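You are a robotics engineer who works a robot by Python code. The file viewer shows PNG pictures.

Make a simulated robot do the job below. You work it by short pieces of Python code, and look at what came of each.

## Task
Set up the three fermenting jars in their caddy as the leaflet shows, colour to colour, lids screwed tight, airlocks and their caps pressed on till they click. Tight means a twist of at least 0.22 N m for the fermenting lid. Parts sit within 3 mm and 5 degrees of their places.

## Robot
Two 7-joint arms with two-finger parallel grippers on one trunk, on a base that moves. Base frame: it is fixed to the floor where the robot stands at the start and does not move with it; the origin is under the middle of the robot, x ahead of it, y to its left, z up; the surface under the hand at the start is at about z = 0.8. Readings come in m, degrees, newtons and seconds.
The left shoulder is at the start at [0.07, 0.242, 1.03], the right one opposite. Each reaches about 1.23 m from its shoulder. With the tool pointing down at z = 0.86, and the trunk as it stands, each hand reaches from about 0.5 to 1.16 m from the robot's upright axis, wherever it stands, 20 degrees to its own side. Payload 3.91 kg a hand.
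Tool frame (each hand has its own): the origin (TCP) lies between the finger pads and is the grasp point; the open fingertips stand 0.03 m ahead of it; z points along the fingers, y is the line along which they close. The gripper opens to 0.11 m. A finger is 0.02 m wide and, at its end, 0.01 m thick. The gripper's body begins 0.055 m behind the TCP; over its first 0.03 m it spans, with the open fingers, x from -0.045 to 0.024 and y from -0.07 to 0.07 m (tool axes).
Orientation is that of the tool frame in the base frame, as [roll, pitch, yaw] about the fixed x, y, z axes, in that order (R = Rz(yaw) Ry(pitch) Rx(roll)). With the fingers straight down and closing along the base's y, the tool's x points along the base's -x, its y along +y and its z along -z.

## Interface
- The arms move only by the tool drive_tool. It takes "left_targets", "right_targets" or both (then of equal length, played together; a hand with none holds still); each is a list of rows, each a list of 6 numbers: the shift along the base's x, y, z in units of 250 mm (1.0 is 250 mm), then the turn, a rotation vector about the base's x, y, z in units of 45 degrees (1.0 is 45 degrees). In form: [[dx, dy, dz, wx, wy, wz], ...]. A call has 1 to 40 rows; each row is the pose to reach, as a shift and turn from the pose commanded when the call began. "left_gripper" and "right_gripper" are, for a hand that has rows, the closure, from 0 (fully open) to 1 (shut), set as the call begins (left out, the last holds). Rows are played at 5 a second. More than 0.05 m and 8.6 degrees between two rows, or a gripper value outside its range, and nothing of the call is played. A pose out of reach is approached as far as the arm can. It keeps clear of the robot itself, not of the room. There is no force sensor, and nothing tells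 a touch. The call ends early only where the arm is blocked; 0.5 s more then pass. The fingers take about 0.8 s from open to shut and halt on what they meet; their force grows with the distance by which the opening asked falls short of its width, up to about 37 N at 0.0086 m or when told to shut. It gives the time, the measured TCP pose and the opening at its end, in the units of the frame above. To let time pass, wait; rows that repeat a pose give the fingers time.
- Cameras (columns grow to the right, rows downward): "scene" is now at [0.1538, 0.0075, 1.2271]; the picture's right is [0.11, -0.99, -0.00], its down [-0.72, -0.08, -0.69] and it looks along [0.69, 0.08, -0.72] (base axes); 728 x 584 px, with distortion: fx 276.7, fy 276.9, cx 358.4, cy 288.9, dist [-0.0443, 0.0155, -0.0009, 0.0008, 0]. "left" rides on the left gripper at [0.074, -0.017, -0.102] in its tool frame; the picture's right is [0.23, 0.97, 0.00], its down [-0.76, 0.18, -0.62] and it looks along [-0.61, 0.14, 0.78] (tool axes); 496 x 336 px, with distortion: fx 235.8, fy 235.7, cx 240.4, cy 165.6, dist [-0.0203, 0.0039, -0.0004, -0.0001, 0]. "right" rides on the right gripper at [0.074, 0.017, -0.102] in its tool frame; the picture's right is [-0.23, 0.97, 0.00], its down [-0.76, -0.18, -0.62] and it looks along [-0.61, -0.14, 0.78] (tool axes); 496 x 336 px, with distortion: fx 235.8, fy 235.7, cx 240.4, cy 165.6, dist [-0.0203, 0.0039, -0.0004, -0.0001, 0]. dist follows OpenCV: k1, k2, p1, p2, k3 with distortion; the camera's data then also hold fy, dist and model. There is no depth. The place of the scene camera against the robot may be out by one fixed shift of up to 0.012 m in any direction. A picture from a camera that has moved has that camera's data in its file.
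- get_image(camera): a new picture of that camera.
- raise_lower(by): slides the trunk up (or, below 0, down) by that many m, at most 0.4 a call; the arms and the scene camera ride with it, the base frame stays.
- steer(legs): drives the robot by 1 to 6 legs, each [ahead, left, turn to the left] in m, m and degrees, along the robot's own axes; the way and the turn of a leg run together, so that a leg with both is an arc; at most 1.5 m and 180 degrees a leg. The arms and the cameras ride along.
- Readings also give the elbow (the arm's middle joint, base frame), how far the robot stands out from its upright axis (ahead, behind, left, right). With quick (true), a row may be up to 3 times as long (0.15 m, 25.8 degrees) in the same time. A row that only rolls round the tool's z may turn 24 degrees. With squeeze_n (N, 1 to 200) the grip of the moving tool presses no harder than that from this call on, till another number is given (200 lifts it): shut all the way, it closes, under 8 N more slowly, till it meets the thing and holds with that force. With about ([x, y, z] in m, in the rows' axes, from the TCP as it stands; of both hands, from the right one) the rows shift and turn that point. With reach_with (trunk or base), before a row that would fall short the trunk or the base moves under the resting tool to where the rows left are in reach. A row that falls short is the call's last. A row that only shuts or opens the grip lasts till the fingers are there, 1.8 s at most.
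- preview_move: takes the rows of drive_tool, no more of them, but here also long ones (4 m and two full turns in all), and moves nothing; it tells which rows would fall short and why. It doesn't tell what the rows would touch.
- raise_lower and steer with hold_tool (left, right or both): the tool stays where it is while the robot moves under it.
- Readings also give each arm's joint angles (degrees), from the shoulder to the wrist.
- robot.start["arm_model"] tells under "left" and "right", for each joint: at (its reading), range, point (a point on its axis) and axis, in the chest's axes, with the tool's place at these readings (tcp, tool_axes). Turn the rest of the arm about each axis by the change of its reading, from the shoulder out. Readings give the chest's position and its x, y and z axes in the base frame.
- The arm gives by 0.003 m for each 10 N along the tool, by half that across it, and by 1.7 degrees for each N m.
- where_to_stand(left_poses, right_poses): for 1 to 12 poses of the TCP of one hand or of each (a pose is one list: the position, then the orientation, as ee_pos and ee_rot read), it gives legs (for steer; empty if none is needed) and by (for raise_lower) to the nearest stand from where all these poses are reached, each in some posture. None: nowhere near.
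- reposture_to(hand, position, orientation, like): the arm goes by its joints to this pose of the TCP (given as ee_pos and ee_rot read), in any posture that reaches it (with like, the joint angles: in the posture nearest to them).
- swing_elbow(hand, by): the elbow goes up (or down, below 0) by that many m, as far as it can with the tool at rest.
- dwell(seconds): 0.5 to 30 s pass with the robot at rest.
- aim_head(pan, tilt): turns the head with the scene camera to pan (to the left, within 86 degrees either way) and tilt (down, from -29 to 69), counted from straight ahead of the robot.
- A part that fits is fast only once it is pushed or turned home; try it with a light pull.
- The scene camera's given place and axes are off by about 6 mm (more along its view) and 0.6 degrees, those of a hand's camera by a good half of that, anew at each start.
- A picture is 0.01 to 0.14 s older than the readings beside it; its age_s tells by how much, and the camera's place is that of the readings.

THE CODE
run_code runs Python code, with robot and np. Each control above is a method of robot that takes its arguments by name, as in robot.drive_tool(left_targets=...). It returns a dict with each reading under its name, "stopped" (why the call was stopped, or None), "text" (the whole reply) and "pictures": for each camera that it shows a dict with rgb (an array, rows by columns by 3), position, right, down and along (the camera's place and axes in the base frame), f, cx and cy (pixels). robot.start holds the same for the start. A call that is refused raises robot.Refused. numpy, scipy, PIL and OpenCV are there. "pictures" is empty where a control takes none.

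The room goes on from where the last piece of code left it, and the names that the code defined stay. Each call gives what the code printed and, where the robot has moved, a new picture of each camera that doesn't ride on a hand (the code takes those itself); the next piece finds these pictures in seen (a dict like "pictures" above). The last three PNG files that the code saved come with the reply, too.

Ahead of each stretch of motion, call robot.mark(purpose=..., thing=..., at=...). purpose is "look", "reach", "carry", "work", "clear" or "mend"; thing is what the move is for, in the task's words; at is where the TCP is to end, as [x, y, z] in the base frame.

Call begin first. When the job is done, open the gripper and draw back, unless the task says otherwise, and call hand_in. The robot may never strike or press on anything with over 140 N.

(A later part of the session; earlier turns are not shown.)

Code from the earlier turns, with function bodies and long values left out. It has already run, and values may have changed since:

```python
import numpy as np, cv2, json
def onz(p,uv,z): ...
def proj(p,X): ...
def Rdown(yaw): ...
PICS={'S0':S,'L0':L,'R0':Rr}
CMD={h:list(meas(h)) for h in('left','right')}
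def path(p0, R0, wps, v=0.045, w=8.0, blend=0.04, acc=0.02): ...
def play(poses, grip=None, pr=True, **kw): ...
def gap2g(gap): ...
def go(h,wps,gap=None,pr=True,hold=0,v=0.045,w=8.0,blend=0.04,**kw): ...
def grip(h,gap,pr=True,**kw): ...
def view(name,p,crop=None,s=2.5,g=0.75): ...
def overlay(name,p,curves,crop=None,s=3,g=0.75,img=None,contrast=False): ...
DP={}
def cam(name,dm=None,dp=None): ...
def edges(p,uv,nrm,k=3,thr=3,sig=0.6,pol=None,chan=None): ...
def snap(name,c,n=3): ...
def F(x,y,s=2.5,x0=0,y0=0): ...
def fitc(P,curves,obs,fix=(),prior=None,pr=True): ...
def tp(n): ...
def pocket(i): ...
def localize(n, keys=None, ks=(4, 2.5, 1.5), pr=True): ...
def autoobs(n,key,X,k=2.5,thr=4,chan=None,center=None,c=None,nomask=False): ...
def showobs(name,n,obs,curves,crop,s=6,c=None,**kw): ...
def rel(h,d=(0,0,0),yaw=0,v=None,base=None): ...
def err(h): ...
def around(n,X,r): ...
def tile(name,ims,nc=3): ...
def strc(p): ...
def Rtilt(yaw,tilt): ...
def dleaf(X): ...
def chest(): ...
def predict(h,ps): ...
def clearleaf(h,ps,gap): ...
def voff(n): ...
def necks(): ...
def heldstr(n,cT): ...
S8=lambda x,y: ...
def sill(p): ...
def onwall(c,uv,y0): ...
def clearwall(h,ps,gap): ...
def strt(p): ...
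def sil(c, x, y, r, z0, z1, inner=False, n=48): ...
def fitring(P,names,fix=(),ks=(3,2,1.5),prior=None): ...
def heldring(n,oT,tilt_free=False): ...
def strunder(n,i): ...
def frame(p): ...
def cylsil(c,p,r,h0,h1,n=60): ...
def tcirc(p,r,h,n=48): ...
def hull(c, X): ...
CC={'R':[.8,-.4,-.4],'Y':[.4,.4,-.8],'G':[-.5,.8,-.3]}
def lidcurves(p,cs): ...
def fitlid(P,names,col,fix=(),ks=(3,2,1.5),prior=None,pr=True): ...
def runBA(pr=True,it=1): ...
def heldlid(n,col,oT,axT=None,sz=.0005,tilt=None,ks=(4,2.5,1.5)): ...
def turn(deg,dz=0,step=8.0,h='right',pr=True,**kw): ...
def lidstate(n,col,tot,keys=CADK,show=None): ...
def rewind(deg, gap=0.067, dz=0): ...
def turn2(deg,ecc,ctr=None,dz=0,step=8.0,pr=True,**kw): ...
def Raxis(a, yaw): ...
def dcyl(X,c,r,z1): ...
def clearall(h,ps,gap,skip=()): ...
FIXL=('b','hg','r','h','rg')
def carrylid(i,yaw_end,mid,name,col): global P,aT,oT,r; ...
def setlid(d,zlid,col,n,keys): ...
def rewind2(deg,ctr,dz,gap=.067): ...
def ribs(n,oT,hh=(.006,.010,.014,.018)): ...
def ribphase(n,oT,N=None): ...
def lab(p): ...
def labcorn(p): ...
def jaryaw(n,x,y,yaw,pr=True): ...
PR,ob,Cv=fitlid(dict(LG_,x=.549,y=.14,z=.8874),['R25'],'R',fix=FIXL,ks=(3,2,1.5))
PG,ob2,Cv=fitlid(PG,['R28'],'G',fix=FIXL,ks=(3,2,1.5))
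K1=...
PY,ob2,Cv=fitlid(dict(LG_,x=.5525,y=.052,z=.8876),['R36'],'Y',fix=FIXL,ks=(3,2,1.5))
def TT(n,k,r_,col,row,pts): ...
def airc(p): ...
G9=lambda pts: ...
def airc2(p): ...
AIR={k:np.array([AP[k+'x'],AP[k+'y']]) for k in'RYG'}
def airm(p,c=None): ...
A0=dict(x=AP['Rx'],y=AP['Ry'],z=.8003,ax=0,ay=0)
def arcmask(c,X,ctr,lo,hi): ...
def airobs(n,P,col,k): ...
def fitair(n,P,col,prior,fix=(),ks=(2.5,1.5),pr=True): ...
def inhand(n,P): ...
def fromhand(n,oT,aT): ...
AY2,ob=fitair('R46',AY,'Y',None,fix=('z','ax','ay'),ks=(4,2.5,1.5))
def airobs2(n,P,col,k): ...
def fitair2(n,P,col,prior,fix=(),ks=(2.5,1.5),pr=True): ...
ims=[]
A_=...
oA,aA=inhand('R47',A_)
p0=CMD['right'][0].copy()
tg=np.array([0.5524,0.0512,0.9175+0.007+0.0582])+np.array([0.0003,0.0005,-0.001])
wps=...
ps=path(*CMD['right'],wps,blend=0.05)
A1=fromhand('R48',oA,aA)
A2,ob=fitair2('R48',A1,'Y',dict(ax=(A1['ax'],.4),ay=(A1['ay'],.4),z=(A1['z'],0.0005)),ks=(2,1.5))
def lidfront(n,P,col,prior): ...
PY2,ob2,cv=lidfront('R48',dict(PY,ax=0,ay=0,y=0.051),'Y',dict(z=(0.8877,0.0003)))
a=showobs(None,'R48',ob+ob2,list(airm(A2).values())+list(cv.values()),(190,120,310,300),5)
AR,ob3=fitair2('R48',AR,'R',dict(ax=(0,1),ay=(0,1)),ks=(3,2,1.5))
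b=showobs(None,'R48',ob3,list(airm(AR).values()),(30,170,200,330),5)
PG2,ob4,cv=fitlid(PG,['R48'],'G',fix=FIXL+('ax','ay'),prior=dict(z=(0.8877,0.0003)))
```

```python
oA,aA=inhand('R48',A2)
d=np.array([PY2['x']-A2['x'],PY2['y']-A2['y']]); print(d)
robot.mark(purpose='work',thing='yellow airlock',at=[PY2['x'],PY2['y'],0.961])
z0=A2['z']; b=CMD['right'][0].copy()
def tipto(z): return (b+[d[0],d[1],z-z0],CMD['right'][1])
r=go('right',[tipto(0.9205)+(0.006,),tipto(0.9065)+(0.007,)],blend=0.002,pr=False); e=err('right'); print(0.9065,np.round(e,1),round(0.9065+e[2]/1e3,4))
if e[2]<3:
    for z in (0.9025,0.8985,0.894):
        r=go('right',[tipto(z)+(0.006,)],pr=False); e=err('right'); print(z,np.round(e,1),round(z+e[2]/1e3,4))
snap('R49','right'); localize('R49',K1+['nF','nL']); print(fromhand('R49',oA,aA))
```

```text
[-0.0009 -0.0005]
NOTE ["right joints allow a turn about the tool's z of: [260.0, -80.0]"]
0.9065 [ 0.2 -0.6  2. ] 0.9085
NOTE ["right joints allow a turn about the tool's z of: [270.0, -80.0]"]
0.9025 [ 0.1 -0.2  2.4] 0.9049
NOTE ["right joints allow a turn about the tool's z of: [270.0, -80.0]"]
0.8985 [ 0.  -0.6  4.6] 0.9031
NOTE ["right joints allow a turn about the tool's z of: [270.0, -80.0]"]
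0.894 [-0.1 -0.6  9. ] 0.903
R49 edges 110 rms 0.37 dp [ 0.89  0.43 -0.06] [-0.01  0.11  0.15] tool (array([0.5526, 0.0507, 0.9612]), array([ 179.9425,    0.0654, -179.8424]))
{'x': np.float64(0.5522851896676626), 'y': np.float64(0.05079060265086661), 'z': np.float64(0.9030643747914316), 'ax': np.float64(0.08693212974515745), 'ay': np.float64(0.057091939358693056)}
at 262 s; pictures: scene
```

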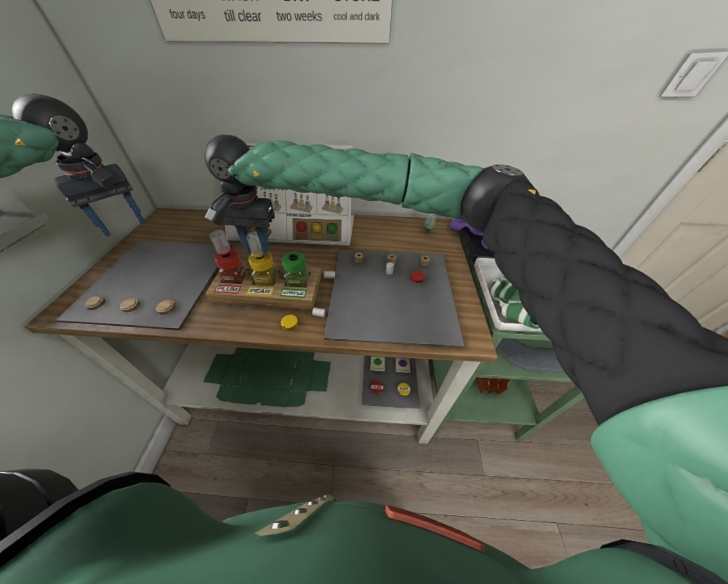

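```python
r=go('right',[tipto(0.9055)+(0.008,)],pr=False); print(np.round(err('right'),1))
snap('R50','right'); localize('R50',K1+['nF','nL']); print(fromhand('R50',oA,aA))
for n in ('R49','R50'):
    P_,ob2,cv=lidfront(n,dict(PY2,z=0.8877+(0.002 if n=='R50' else 0)),'Y',dict(x=(0.5522,0.0002)))
tile('a.png',[overlay(None,cam(n),[],(170,110,330,310),4.5) for n in ('R49','R50')],2)
```

```text
NOTE ["right joints allow a turn about the tool's z of: [260.0, -80.0]"]
[-0.2 -0.3 -1.1]
R50 edges 111 rms 0.37 dp [ 1.45  0.74 -0.1 ] [0.01 0.1  0.14] tool (array([0.5531, 0.0508, 0.9628]), array([-179.837 ,   -0.1501, -179.8398]))
{'x': np.float64(0.5524782967235484), 'y': np.float64(0.05071448261833403), 'z': np.float64(0.9046638384957135), 'ax': np.float64(-0.13422032203045167), 'ay': np.float64(0.2719900144870976)}
x=0.5519(0.0001) y=0.0507(0.0001) z=0.8882(0.0005) rms 0.47
x=0.5519(0.0001) y=0.0506(0.0001) z=0.8898(0.0005) rms 0.45
at 263 s; pictures: scene, a.png
```

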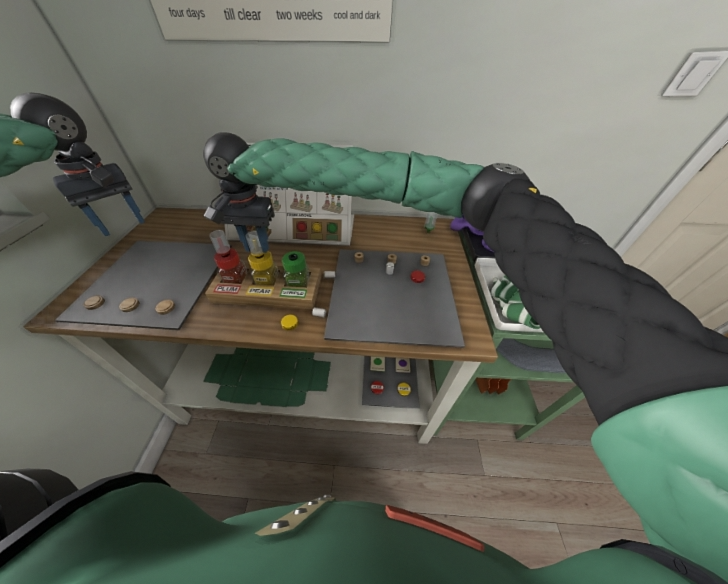

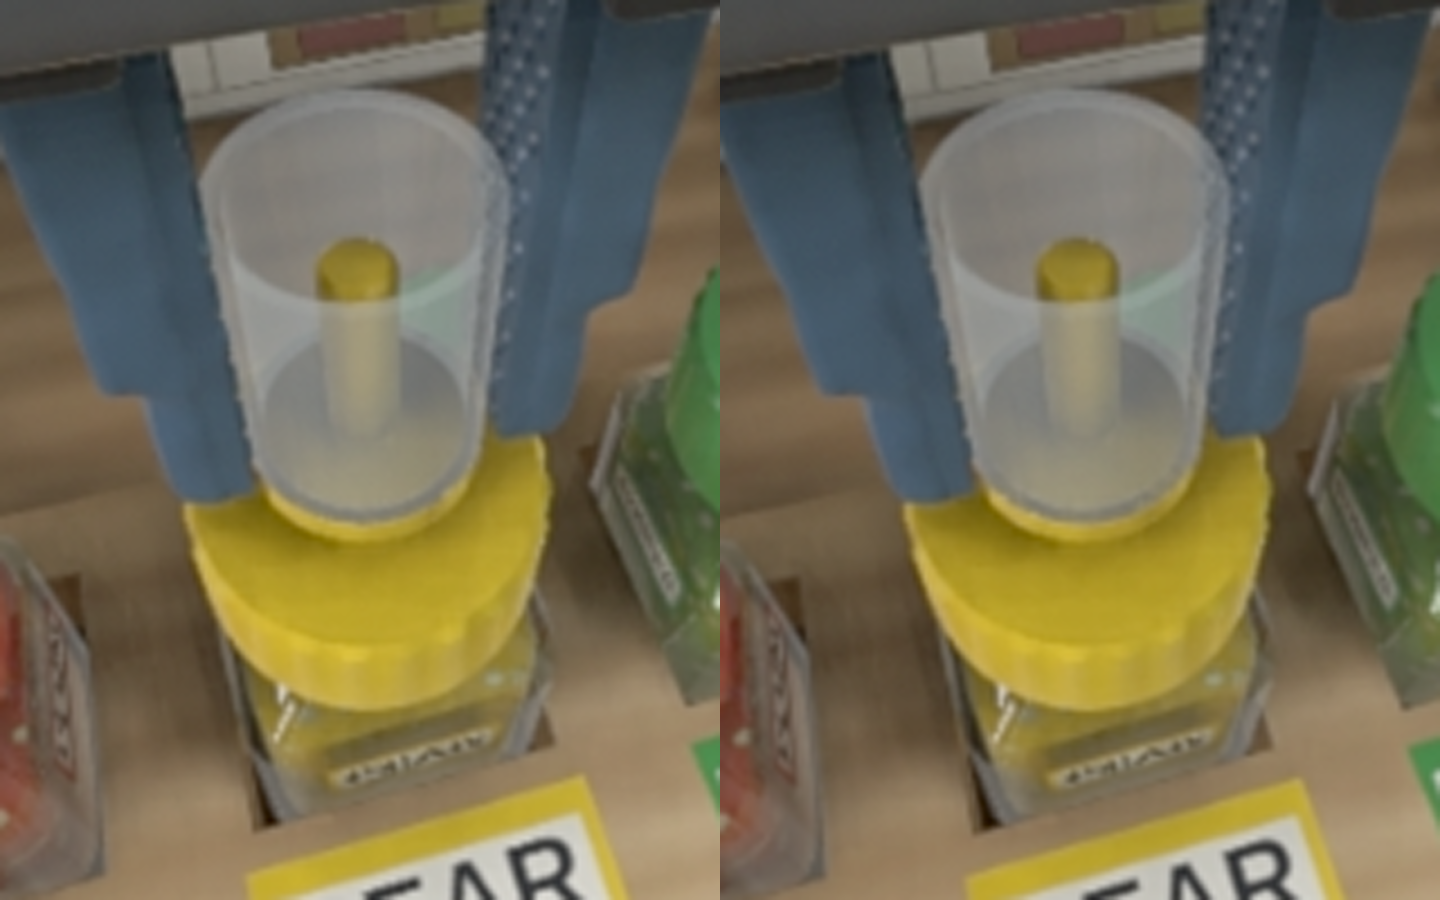

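```python
r=go('right',[tipto(0.9028)+(0.006,)],pr=False); print(err('right'))
p0=CMD['right'][0].copy()
robot.mark(purpose='clear',thing='yellow airlock',at=[p0[0],p0[1],1.03])
grip('right',0.056,pr=False)
G=AIR['G']
wps=[(np.r_[p0[:2],1.035],None),(np.array([0.66,-0.27,1.03]),Rdown(180)),(np.r_[G[0],G[1],0.97],Rdown(180)),(np.r_[G[0],G[1],0.915],Rdown(180),0.03)]
ps=path(*CMD['right'],wps,blend=0.03); print(len(ps),clearall('right',ps,0.064,skip=('R','Y','G'))); o=predict('right',ps)
print(min(a[1][2] for a in o))
robot.mark(purpose='reach',thing='green airlock',at=[G[0],G[1],0.8585])
r=play({'right':ps},{'right':gap2g(0.06)})
snap('R51','right'); view('a.png',PICS['R51'],s=2.5)
```

```text
NOTE ["right joints allow a turn about the tool's z of: [270.0, -80.0]"]
[-0.3818 -0.472   0.878 ]
NOTE ["right joints allow a turn about the tool's z of: [270.0, -80.0]"]
19 {'leaf': np.float64(0.154)}
pred q end [  84.   27.  -83.   68.  -96.   91. -139.] elbow end [ 0.4673 -0.7101  1.1048] max elbow y -0.442 max err 0.0002
1.1047791980556125
right n 19 t 268.4 pos [ 0.8794 -0.4143  0.9174] err mm [-0.1 -0.7  2.4] deg [-0.1  0.1  0.1] gap 0.0601 
   q [84.0, 26.2, -83.1, 67.5, -96.8, 91.4, -139.3] elb [0.4695, -0.7145, 1.106] out [1.037, 0.27, 0.861, 0.533]
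NOTE ["right joints allow a turn about the tool's z of: [310.0, -30.0]"]
at 268 s; pictures: scene, a.png
```

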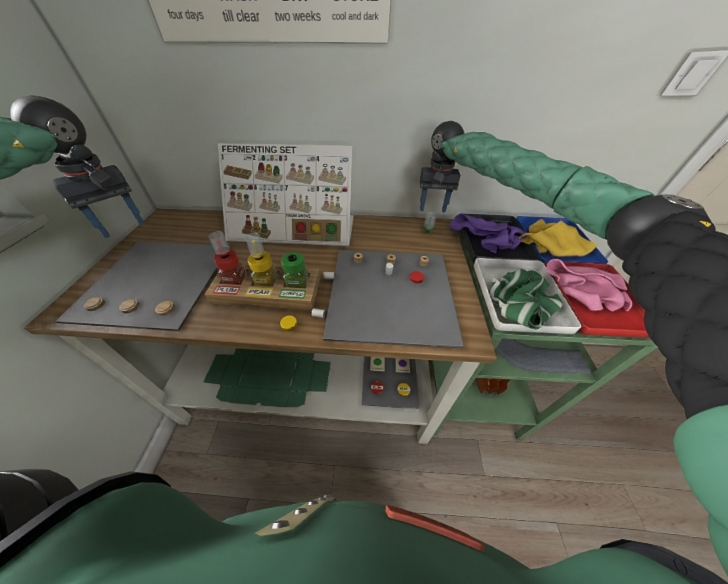

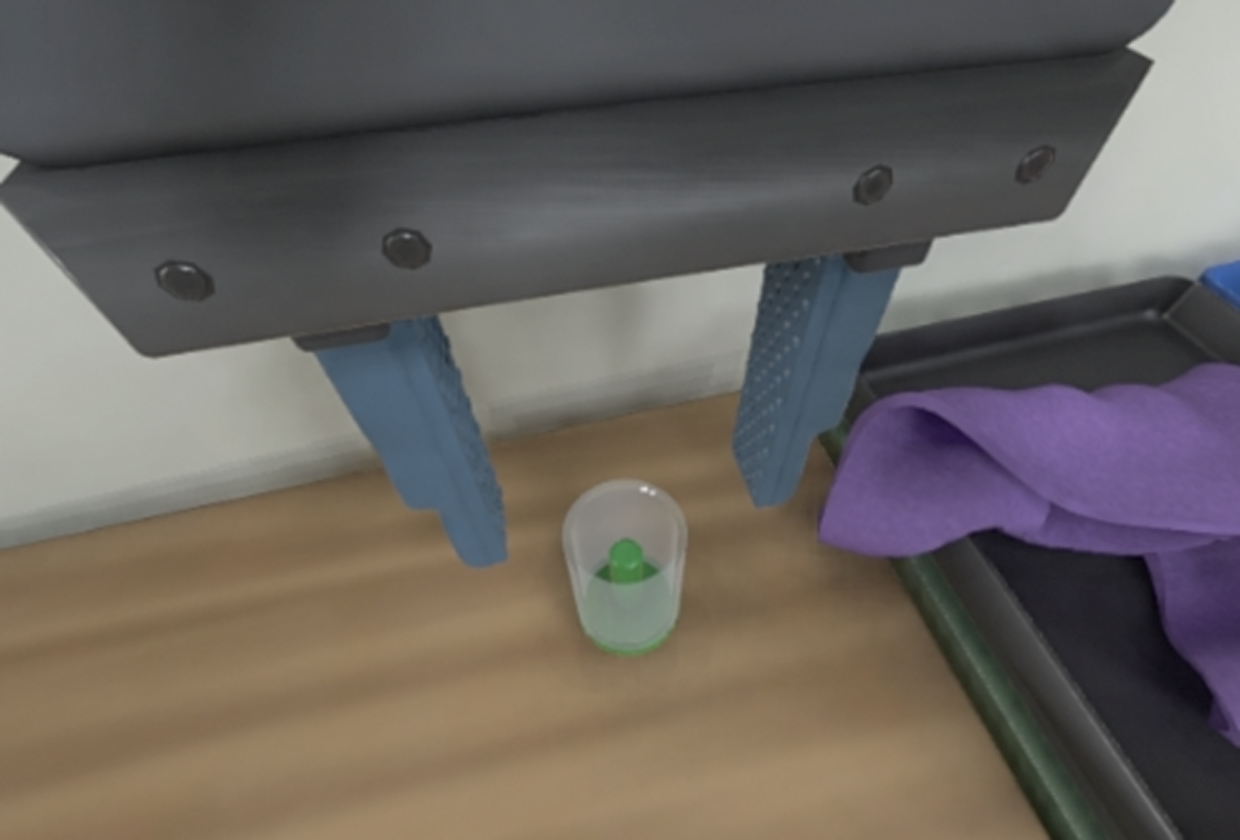

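```python
c=cam('R51')
for z in (0.80,0.83,0.86): print(z,onz(c,[F(822,540),F(860,420)],z))
AG=dict(A0,x=AIR['G'][0],y=AIR['G'][1])
AG,ob=fitair2('R51',AG,'G',dict(z=(0.8003,0.0007)),fix=('ax','ay'),ks=(4,2.5,1.5))
print(AG,tp('R51'),voff('R51'),[(o[1],len(o[2])) for o in ob])
showobs('a.png','R51',ob,list(airm(AG).values()),around('R51',np.r_[AIR['G'],0.84],50),9)
```

```text
0.8 [[ 0.8956 -0.4979  0.8   ]
 [ 0.9499 -0.5414  0.8   ]]
0.83 [[ 0.8826 -0.4844  0.83  ]
 [ 0.9293 -0.5219  0.83  ]]
0.86 [[ 0.8696 -0.471   0.86  ]
 [ 0.9088 -0.5024  0.86  ]]
x=0.8790(0.0001) y=-0.4140(0.0001) z=0.8000(0.0003) rms 0.50
{'x': 0.878982574845722, 'y': -0.41397825411115863, 'z': 0.8000037274204365, 'ax': 0, 'ay': 0} (array([ 0.8797, -0.4149,  0.9174]), array([-179.9554,   -0.1498, -179.91  ])) [-0.0002  0.0013 -0.0024] [('tc', 12), ('cb', 13), ('b', 17), ('rim', 25), ('rin', 7)]
at 268 s; pictures: a.png
```

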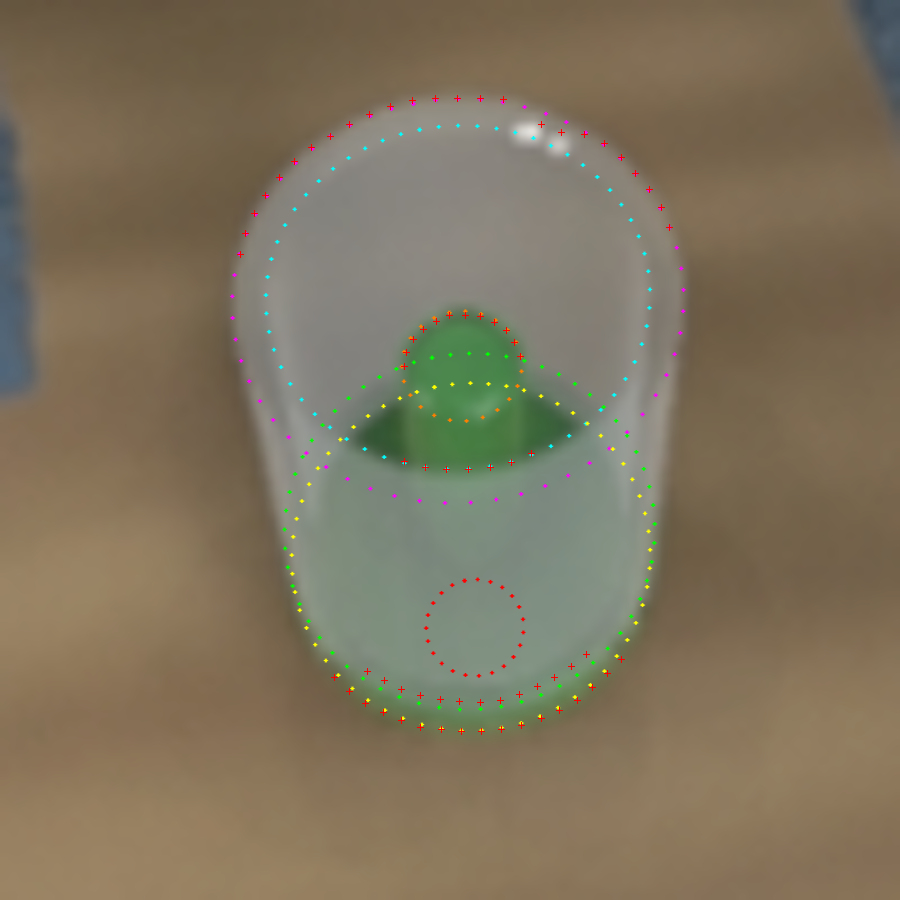

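```python
tg=np.array([AG['x'],AG['y'],0.8585])+voff('R51')*[1,0.6,0.5]
r=go('right',[(tg,None,0.025)],gap=0.05)
snap('R52','right')
AG2,ob=fitair2('R52',AG,'G',dict(z=(0.8,0.0007)),fix=('ax','ay'),ks=(4,2.5,1.5))
print(inhand('R52',AG2))
showobs('a.png','R52',ob,list(airm(AG2).values()),around('R52',np.r_[AIR['G'],0.85],80),6)
```

```text
right n 4 t 269.7 pos [ 0.878  -0.4141  0.8586] err mm [-0.8 -0.9  1.3] deg [-0.2  0.1  0.1] gap 0.0505 
   q [80.9, 25.9, -84.3, 66.7, -98.4, 88.0, -139.6] elb [0.4666, -0.7147, 1.0807] out [1.036, 0.27, 0.861, 0.53]
NOTE ["right joints allow a turn about the tool's z of: [330.0, -30.0]"]
x=0.8788(0.0001) y=-0.4135(0.0000) z=0.8007(0.0001) rms 0.29
(array([-0.0008,  0.0009,  0.0581]), array([ 0.0025, -0.0026, -1.    ]))
at 270 s; pictures: scene, a.png
```

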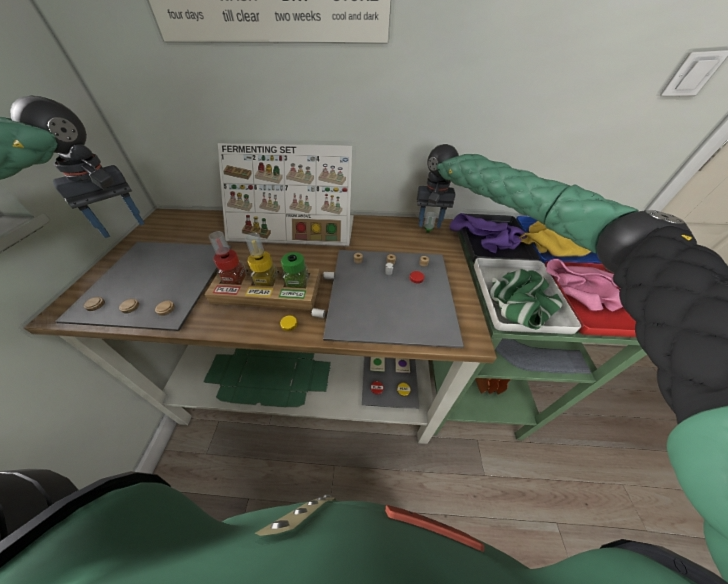

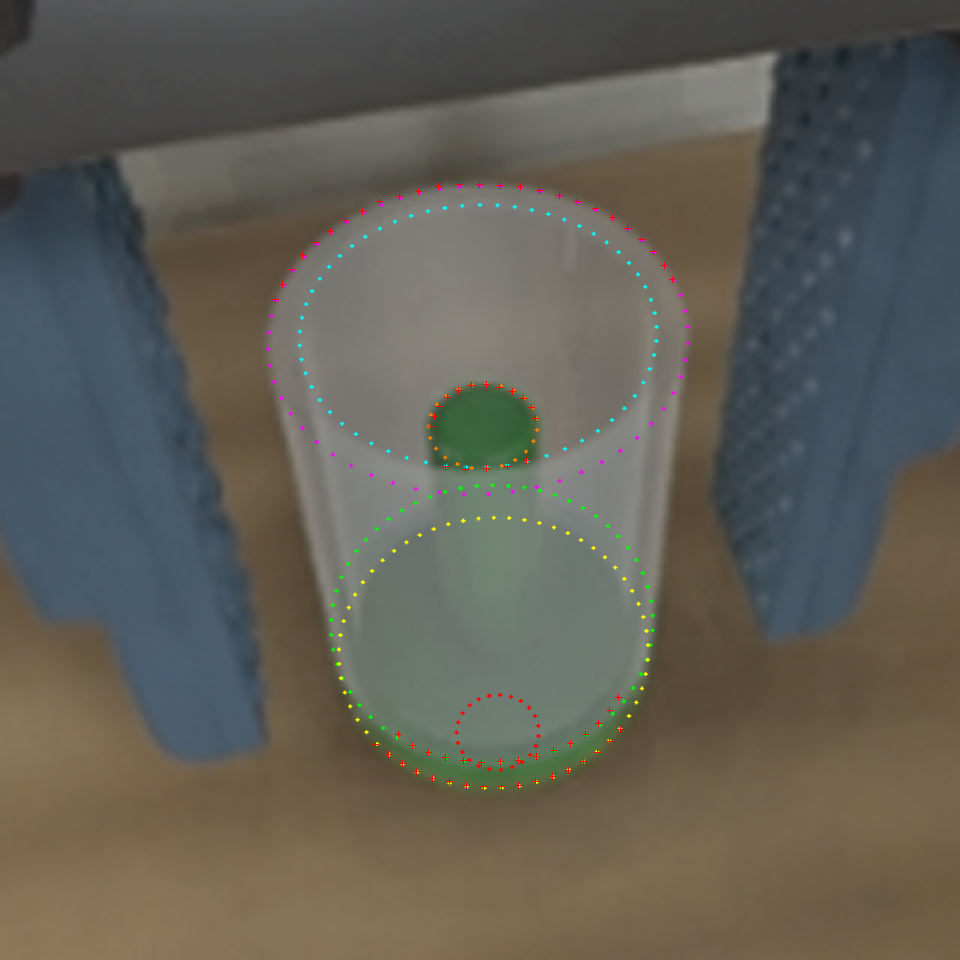

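```python
r=play({'right':[rel('right',(0.0003,0.0003,0))]},{'right':1.0},squeeze_n=7)
snap('R53','right')
AG3,ob=fitair2('R53',AG2,'G',dict(ax=(0,2),ay=(0,2),z=(0.8005,0.0007)),ks=(3,2,1.5))
oA,aA=inhand('R53',AG3); print(oA,aA,r['right_finger_gap'])
showobs('a.png','R53',ob,list(airm(AG3).values()),around('R53',np.r_[AIR['G'],0.85],80),6)
assert 0.031<r['right_finger_gap']<0.036 and abs(aA[0])<0.025
p0=CMD['right'][0].copy()
tg=np.array([0.5560,-0.0355,0.9175+0.007+oA[2]])+np.array([0.0,0.0005,-0.001])
wps=[(np.r_[p0[:2],0.96],None),(np.array([0.66,-0.26,1.01]),Rdown(130)),(np.r_[tg[:2],1.02],Rdown(90)),(tg,Rdown(90),0.02)]
ps=path(*CMD['right'],wps,blend=0.05); print(len(ps),clearall('right',ps,0.034,skip=('R','Y','G'))); o=predict('right',ps)
robot.mark(purpose='carry',thing='green airlock',at=list(tg))
r=play({'right':ps},{'right':1.0},squeeze_n=200)
snap('R54','right'); view('b.png',PICS['R54'],s=2.5)
```

```text
right n 1 t 271.8 pos [ 0.88   -0.4119  0.86  ] err mm [0.9 1.  2.7] deg [-0.  -0.1  0. ] gap 0.0326 
   q [80.9, 25.8, -84.3, 66.6, -98.4, 87.9, -139.7] elb [0.4664, -0.7114, 1.0766] out [1.037, 0.27, 0.861, 0.529]
NOTE ["right joints allow a turn about the tool's z of: [330.0, -30.0]"]
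x=0.8800(0.0001) y=-0.4136(0.0001) z=0.8009(0.0001) ax=-0.2078(0.1458) ay=-0.7755(0.1070) rms 0.26
[-0.0001 -0.0002  0.0577] [ 0.0144  0.0025 -0.9999] 0.0326
18 {'leaf': np.float64(0.156)}
pred q end [ 85.   6. -82.  97. -94.  98.   0.] elbow end [ 0.5101 -0.5272  1.1131] max elbow y -0.526 max err 0.0001
right n 18 t 275.9 pos [ 0.5562 -0.0338  0.9809] err mm [ 0.2  1.2 -0.3] deg [-0.   0.2  0.4] gap 0.0327 
   q [85.1, 6.6, -82.0, 97.2, -94.2, 97.7, -0.4] elb [0.5073, -0.5326, 1.1113] out [0.72, 0.27, 0.863, 0.329]
NOTE ["right joints allow a turn about the tool's z of: [170.0, -170.0]"]
at 276 s; pictures: scene, a.png, b.png
```

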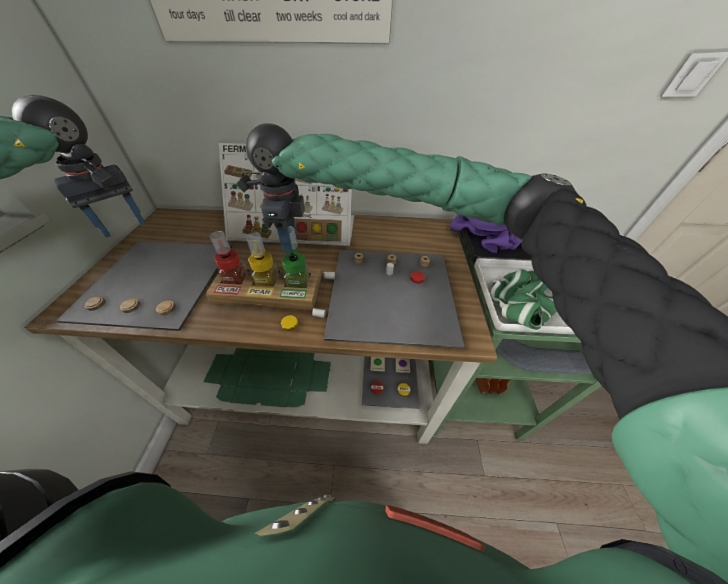

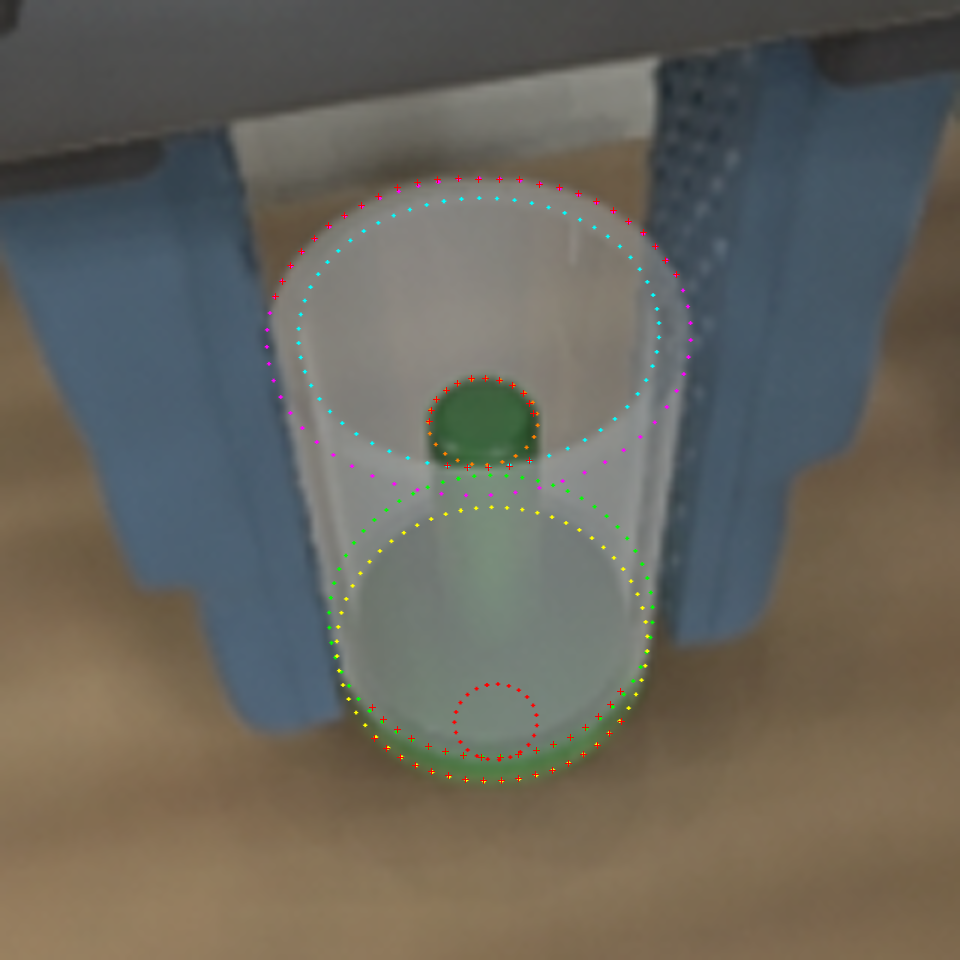

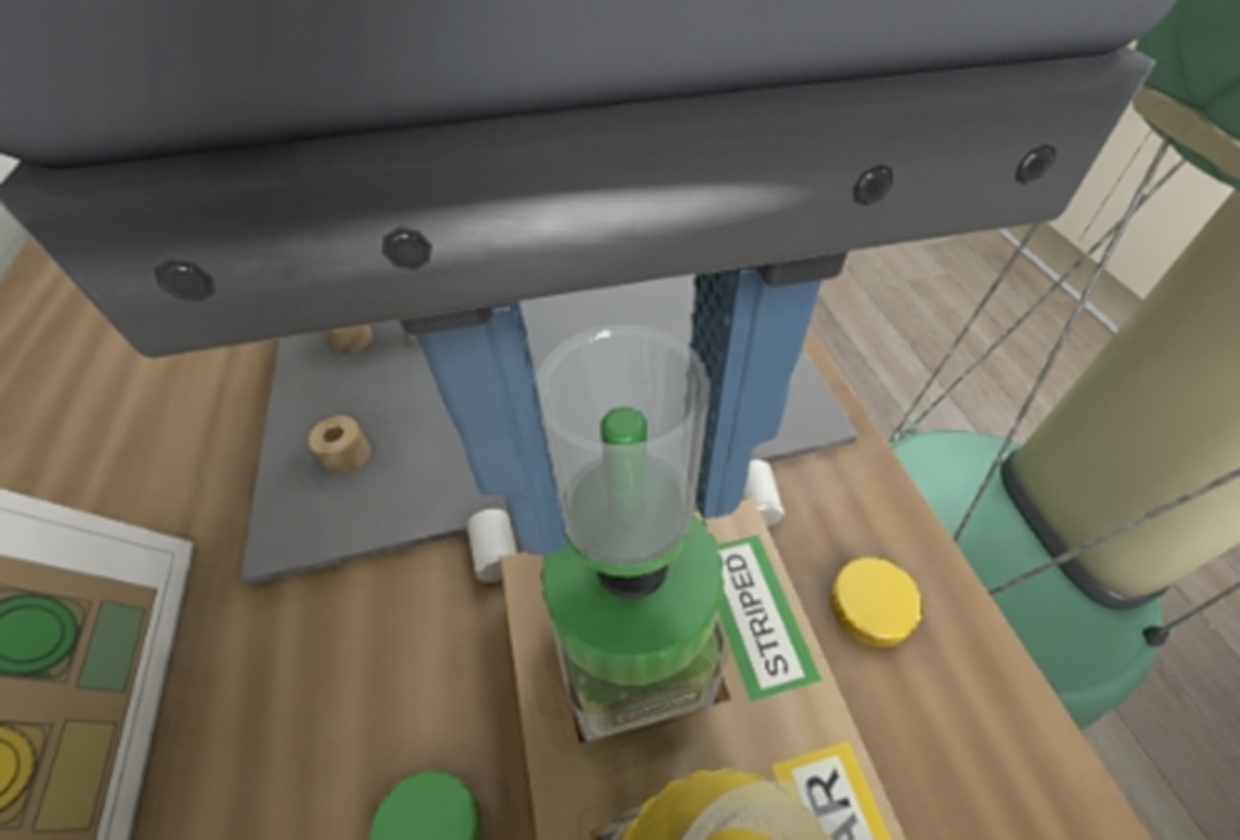

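```python
localize('R54',K1+['nF','nL'])
A1=fromhand('R54',oA,aA); print(A1)
A2,ob=fitair2('R54',A1,'G',dict(ax=(A1['ax'],.4),ay=(A1['ay'],.4),z=(A1['z'],0.0005)),ks=(2,1.5)); print(inhand('R54',A2))
PG3,ob2,cv=lidfront('R54',dict(PG2,ax=0,ay=0),'G',dict(z=(0.8877,0.0003)))
showobs('a.png','R54',ob+ob2,list(airm(A2).values())+list(cv.values()),(190,120,310,300),5);
```

```text
R54 edges 75 rms 0.27 dp [ 0.97 -0.41 -0.26] [ 0.04  0.03 -0.09] tool (array([ 0.5577, -0.0354,  0.9814]), array([-179.7948,   -0.0558,   90.2117]))
{'x': np.float64(0.5573340048036863), 'y': np.float64(-0.03540210979860143), 'z': np.float64(0.9236125738642377), 'ax': np.float64(-0.769782606757222), 'ay': np.float64(0.34455670070593364)}
x=0.5574(0.0001) y=-0.0350(0.0001) z=0.9237(0.0001) ax=-0.4891(0.0921) ay=0.2693(0.1003) rms 0.30
(array([ 0.0003, -0.0001,  0.0577]), array([ 0.0095,  0.0012, -1.    ]))
x=0.5563(0.0000) y=-0.0356(0.0001) z=0.8876(0.0001) rms 0.32
at 276 s; pictures: a.png
```

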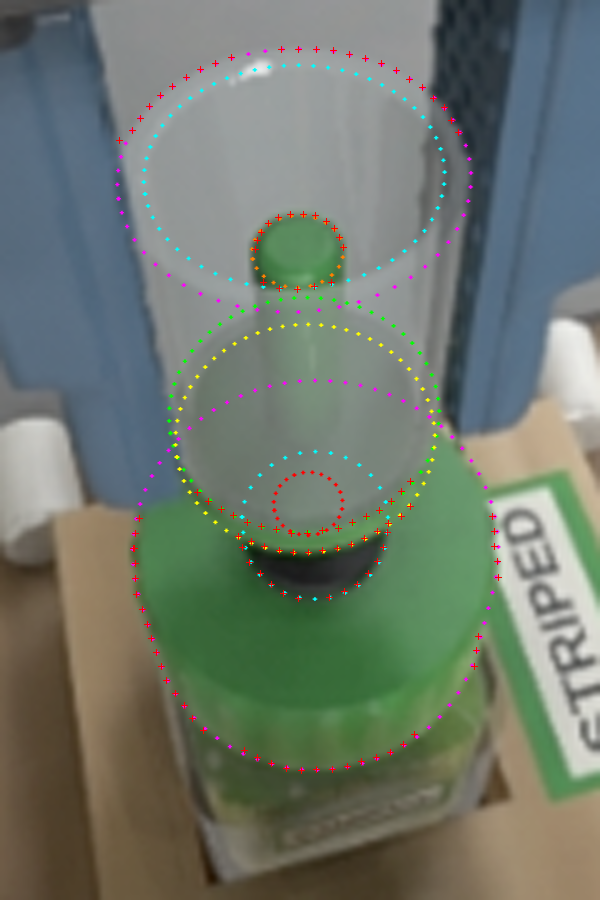

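```python
oA,aA=inhand('R54',A2)
d=np.array([PG3['x']-A2['x'],PG3['y']-A2['y']]); print(d)
robot.mark(purpose='work',thing='green airlock',at=[PG3['x'],PG3['y'],0.961])
z0=A2['z']; b=CMD['right'][0].copy()
r=go('right',[tipto(0.9205)+(0.006,),tipto(0.9075)+(0.007,)],blend=0.002,pr=False); e=err('right'); print(0.9075,np.round(e,1),round(0.9075+e[2]/1e3,4))
assert e[2]<3
z=0.893; r=go('right',[tipto(z)+(0.006,)],pr=False); e=err('right'); print(z,np.round(e,1),round(z+e[2]/1e3,4))
snap('R55','right'); localize('R55',K1+['nF','nL']); print(fromhand('R55',oA,aA))
assert abs(fromhand('R55',oA,aA)['z']-0.903)<0.001
r=go('right',[tipto(0.9055)+(0.008,)],pr=False); print(np.round(err('right'),1))
snap('R56','right'); localize('R56',K1+['nF','nL']); print(fromhand('R56',oA,aA))
for n in ('R55','R56'):
    P_,ob2,cv=lidfront(n,dict(PG3,z=0.8877+(0.002 if n=='R56' else 0)),'G',dict(y=(PG3['y'],0.0002)))
tile('a.png',[overlay(None,cam(n),[],(170,110,330,310),4.5) for n in ('R55','R56')],2)
```

```text
[-0.0011 -0.0006]
NOTE ["right joints allow a turn about the tool's z of: [170.0, -170.0]"]
0.9075 [ 0.5 -0.  -0.2] 0.9073
NOTE ["right joints allow a turn about the tool's z of: [170.0, -170.0]"]
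0.893 [ 0.4 -0.4 10.3] 0.9033
R55 edges 71 rms 0.34 dp [ 1.15 -0.7  -0.65] [ 0.06  0.02 -0.06] tool (array([ 0.5562, -0.0366,  0.9607]), array([179.9584,  -0.2903,  90.1717]))
{'x': np.float64(0.5561009856921717), 'y': np.float64(-0.03603609553385058), 'z': np.float64(0.903072728696207), 'ax': np.float64(-0.2537552266438655), 'ay': np.float64(0.023519421522447813)}
NOTE ["right joints allow a turn about the tool's z of: [170.0, -170.0]"]
[ 0.2 -0.7 -0.9]
R56 edges 73 rms 0.32 dp [ 0.87 -0.63  0.41] [ 0.03  0.02 -0.08] tool (array([ 0.556 , -0.0375,  0.9624]), array([-179.8105,   -0.0249,   90.1897]))
{'x': np.float64(0.5557575691134305), 'y': np.float64(-0.03719015972746059), 'z': np.float64(0.9047583533976529), 'ax': np.float64(-0.5198503533878079), 'ay': np.float64(0.25365618677166485)}
x=0.5561(0.0001) y=-0.0355(0.0001) z=0.8881(0.0000) rms 0.33
x=0.5559(0.0001) y=-0.0360(0.0002) z=0.8917(0.0007) rms 0.54
at 279 s; pictures: scene, a.png
```

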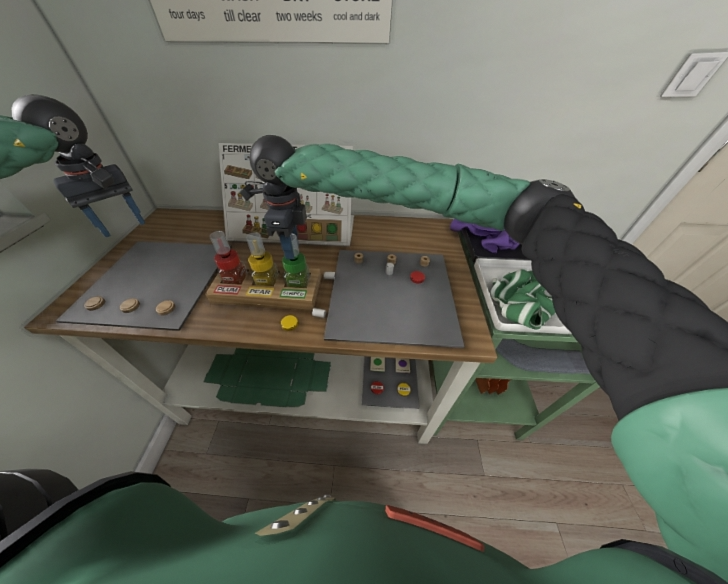

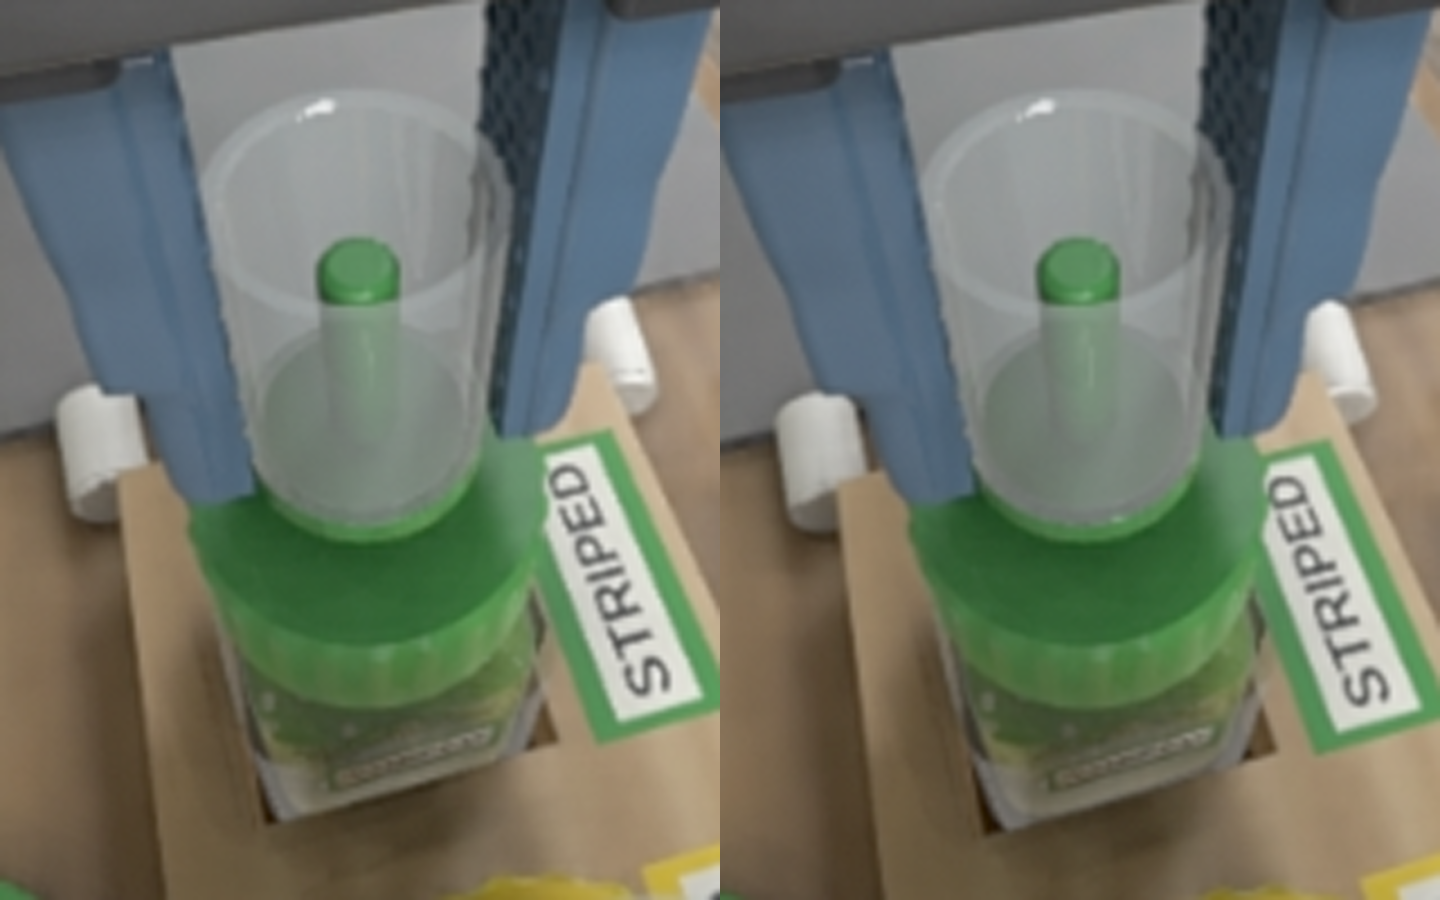

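```python
p,R=tipto(0.9028); r=go('right',[(p+[0.0003,0.001,0],R,0.006)],pr=False); print(err('right'), pocket(2))
FL={'1':np.array([0.615,-0.108,0.81]),'2':np.array([0.475,-0.105,0.81]),'3':np.array([0.65,-0.28,0.822])}
vis={}
for k,X in FL.items():
    vis[k]=[]
    for n in PICS:
        if PICS[n]['cam']=='scene': continue
        c=cam(n); d=X-c['position']
        if d@c['along']<=0.03: continue
        u=proj(c,X); dist=np.linalg.norm(d)
        if 12<u[0]<484 and 12<u[1]<(215 if PICS[n]['cam']=='left' else 215) and dist<0.42 and n in DP: vis[k].append((round(dist,3),n))
    vis[k].sort(); print(k,vis[k])
for k,f in zip('123','abc'):
    ims=[]
    for dd,n in vis[k][:24]:
        im=overlay(None,cam(n),[],around(n,FL[k],24),5); cv2.putText(im,n,(4,20),0,0.7,(255,0,255),2); ims.append(im)
    tile(f+'.png',ims,6)
```

```text
NOTE ["right joints allow a turn about the tool's z of: [170.0, -170.0]"]
[ 0.9783 -1.646   0.1341] [ 0.5563 -0.0364]
1 [(np.float64(0.188), 'R39'), (np.float64(0.189), 'R38'), (np.float64(0.233), 'R37'), (np.float64(0.237), 'R11'), (np.float64(0.238), 'R7'), (np.float64(0.24), 'R13'), (np.float64(0.242), 'L37'), (np.float64(0.248), 'L8'), (np.float64(0.25), 'L35'), (np.float64(0.25), 'L7'), (np.float64(0.258), 'R6'), (np.float64(0.271), 'L6'), (np.float64(0.272), 'R12'), (np.float64(0.275), 'R8'), (np.float64(0.294), 'R55'), (np.float64(0.295), 'R56'), (np.float64(0.312), 'R54'), (np.float64(0.334), 'R49'), (np.float64(0.336), 'R50'), (np.float64(0.35), 'R48'), (np.float64(0.359), 'L2')]
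2 [(np.float64(0.189), 'L16'), (np.float64(0.219), 'L15'), (np.float64(0.247), 'R12'), (np.float64(0.259), 'R8'), (np.float64(0.272), 'R9'), (np.float64(0.273), 'R26'), (np.float64(0.273), 'R27'), (np.float64(0.273), 'R28'), (np.float64(0.279), 'R13'), (np.float64(0.302), 'R49'), (np.float64(0.303), 'R50'), (np.float64(0.304), 'R55'), (np.float64(0.305), 'R56'), (np.float64(0.315), 'R37'), (np.float64(0.32), 'R48'), (np.float64(0.322), 'R54')]
3 [(np.float64(0.238), 'R16')]
at 279 s; pictures: scene, a.png, b.png, c.png
```

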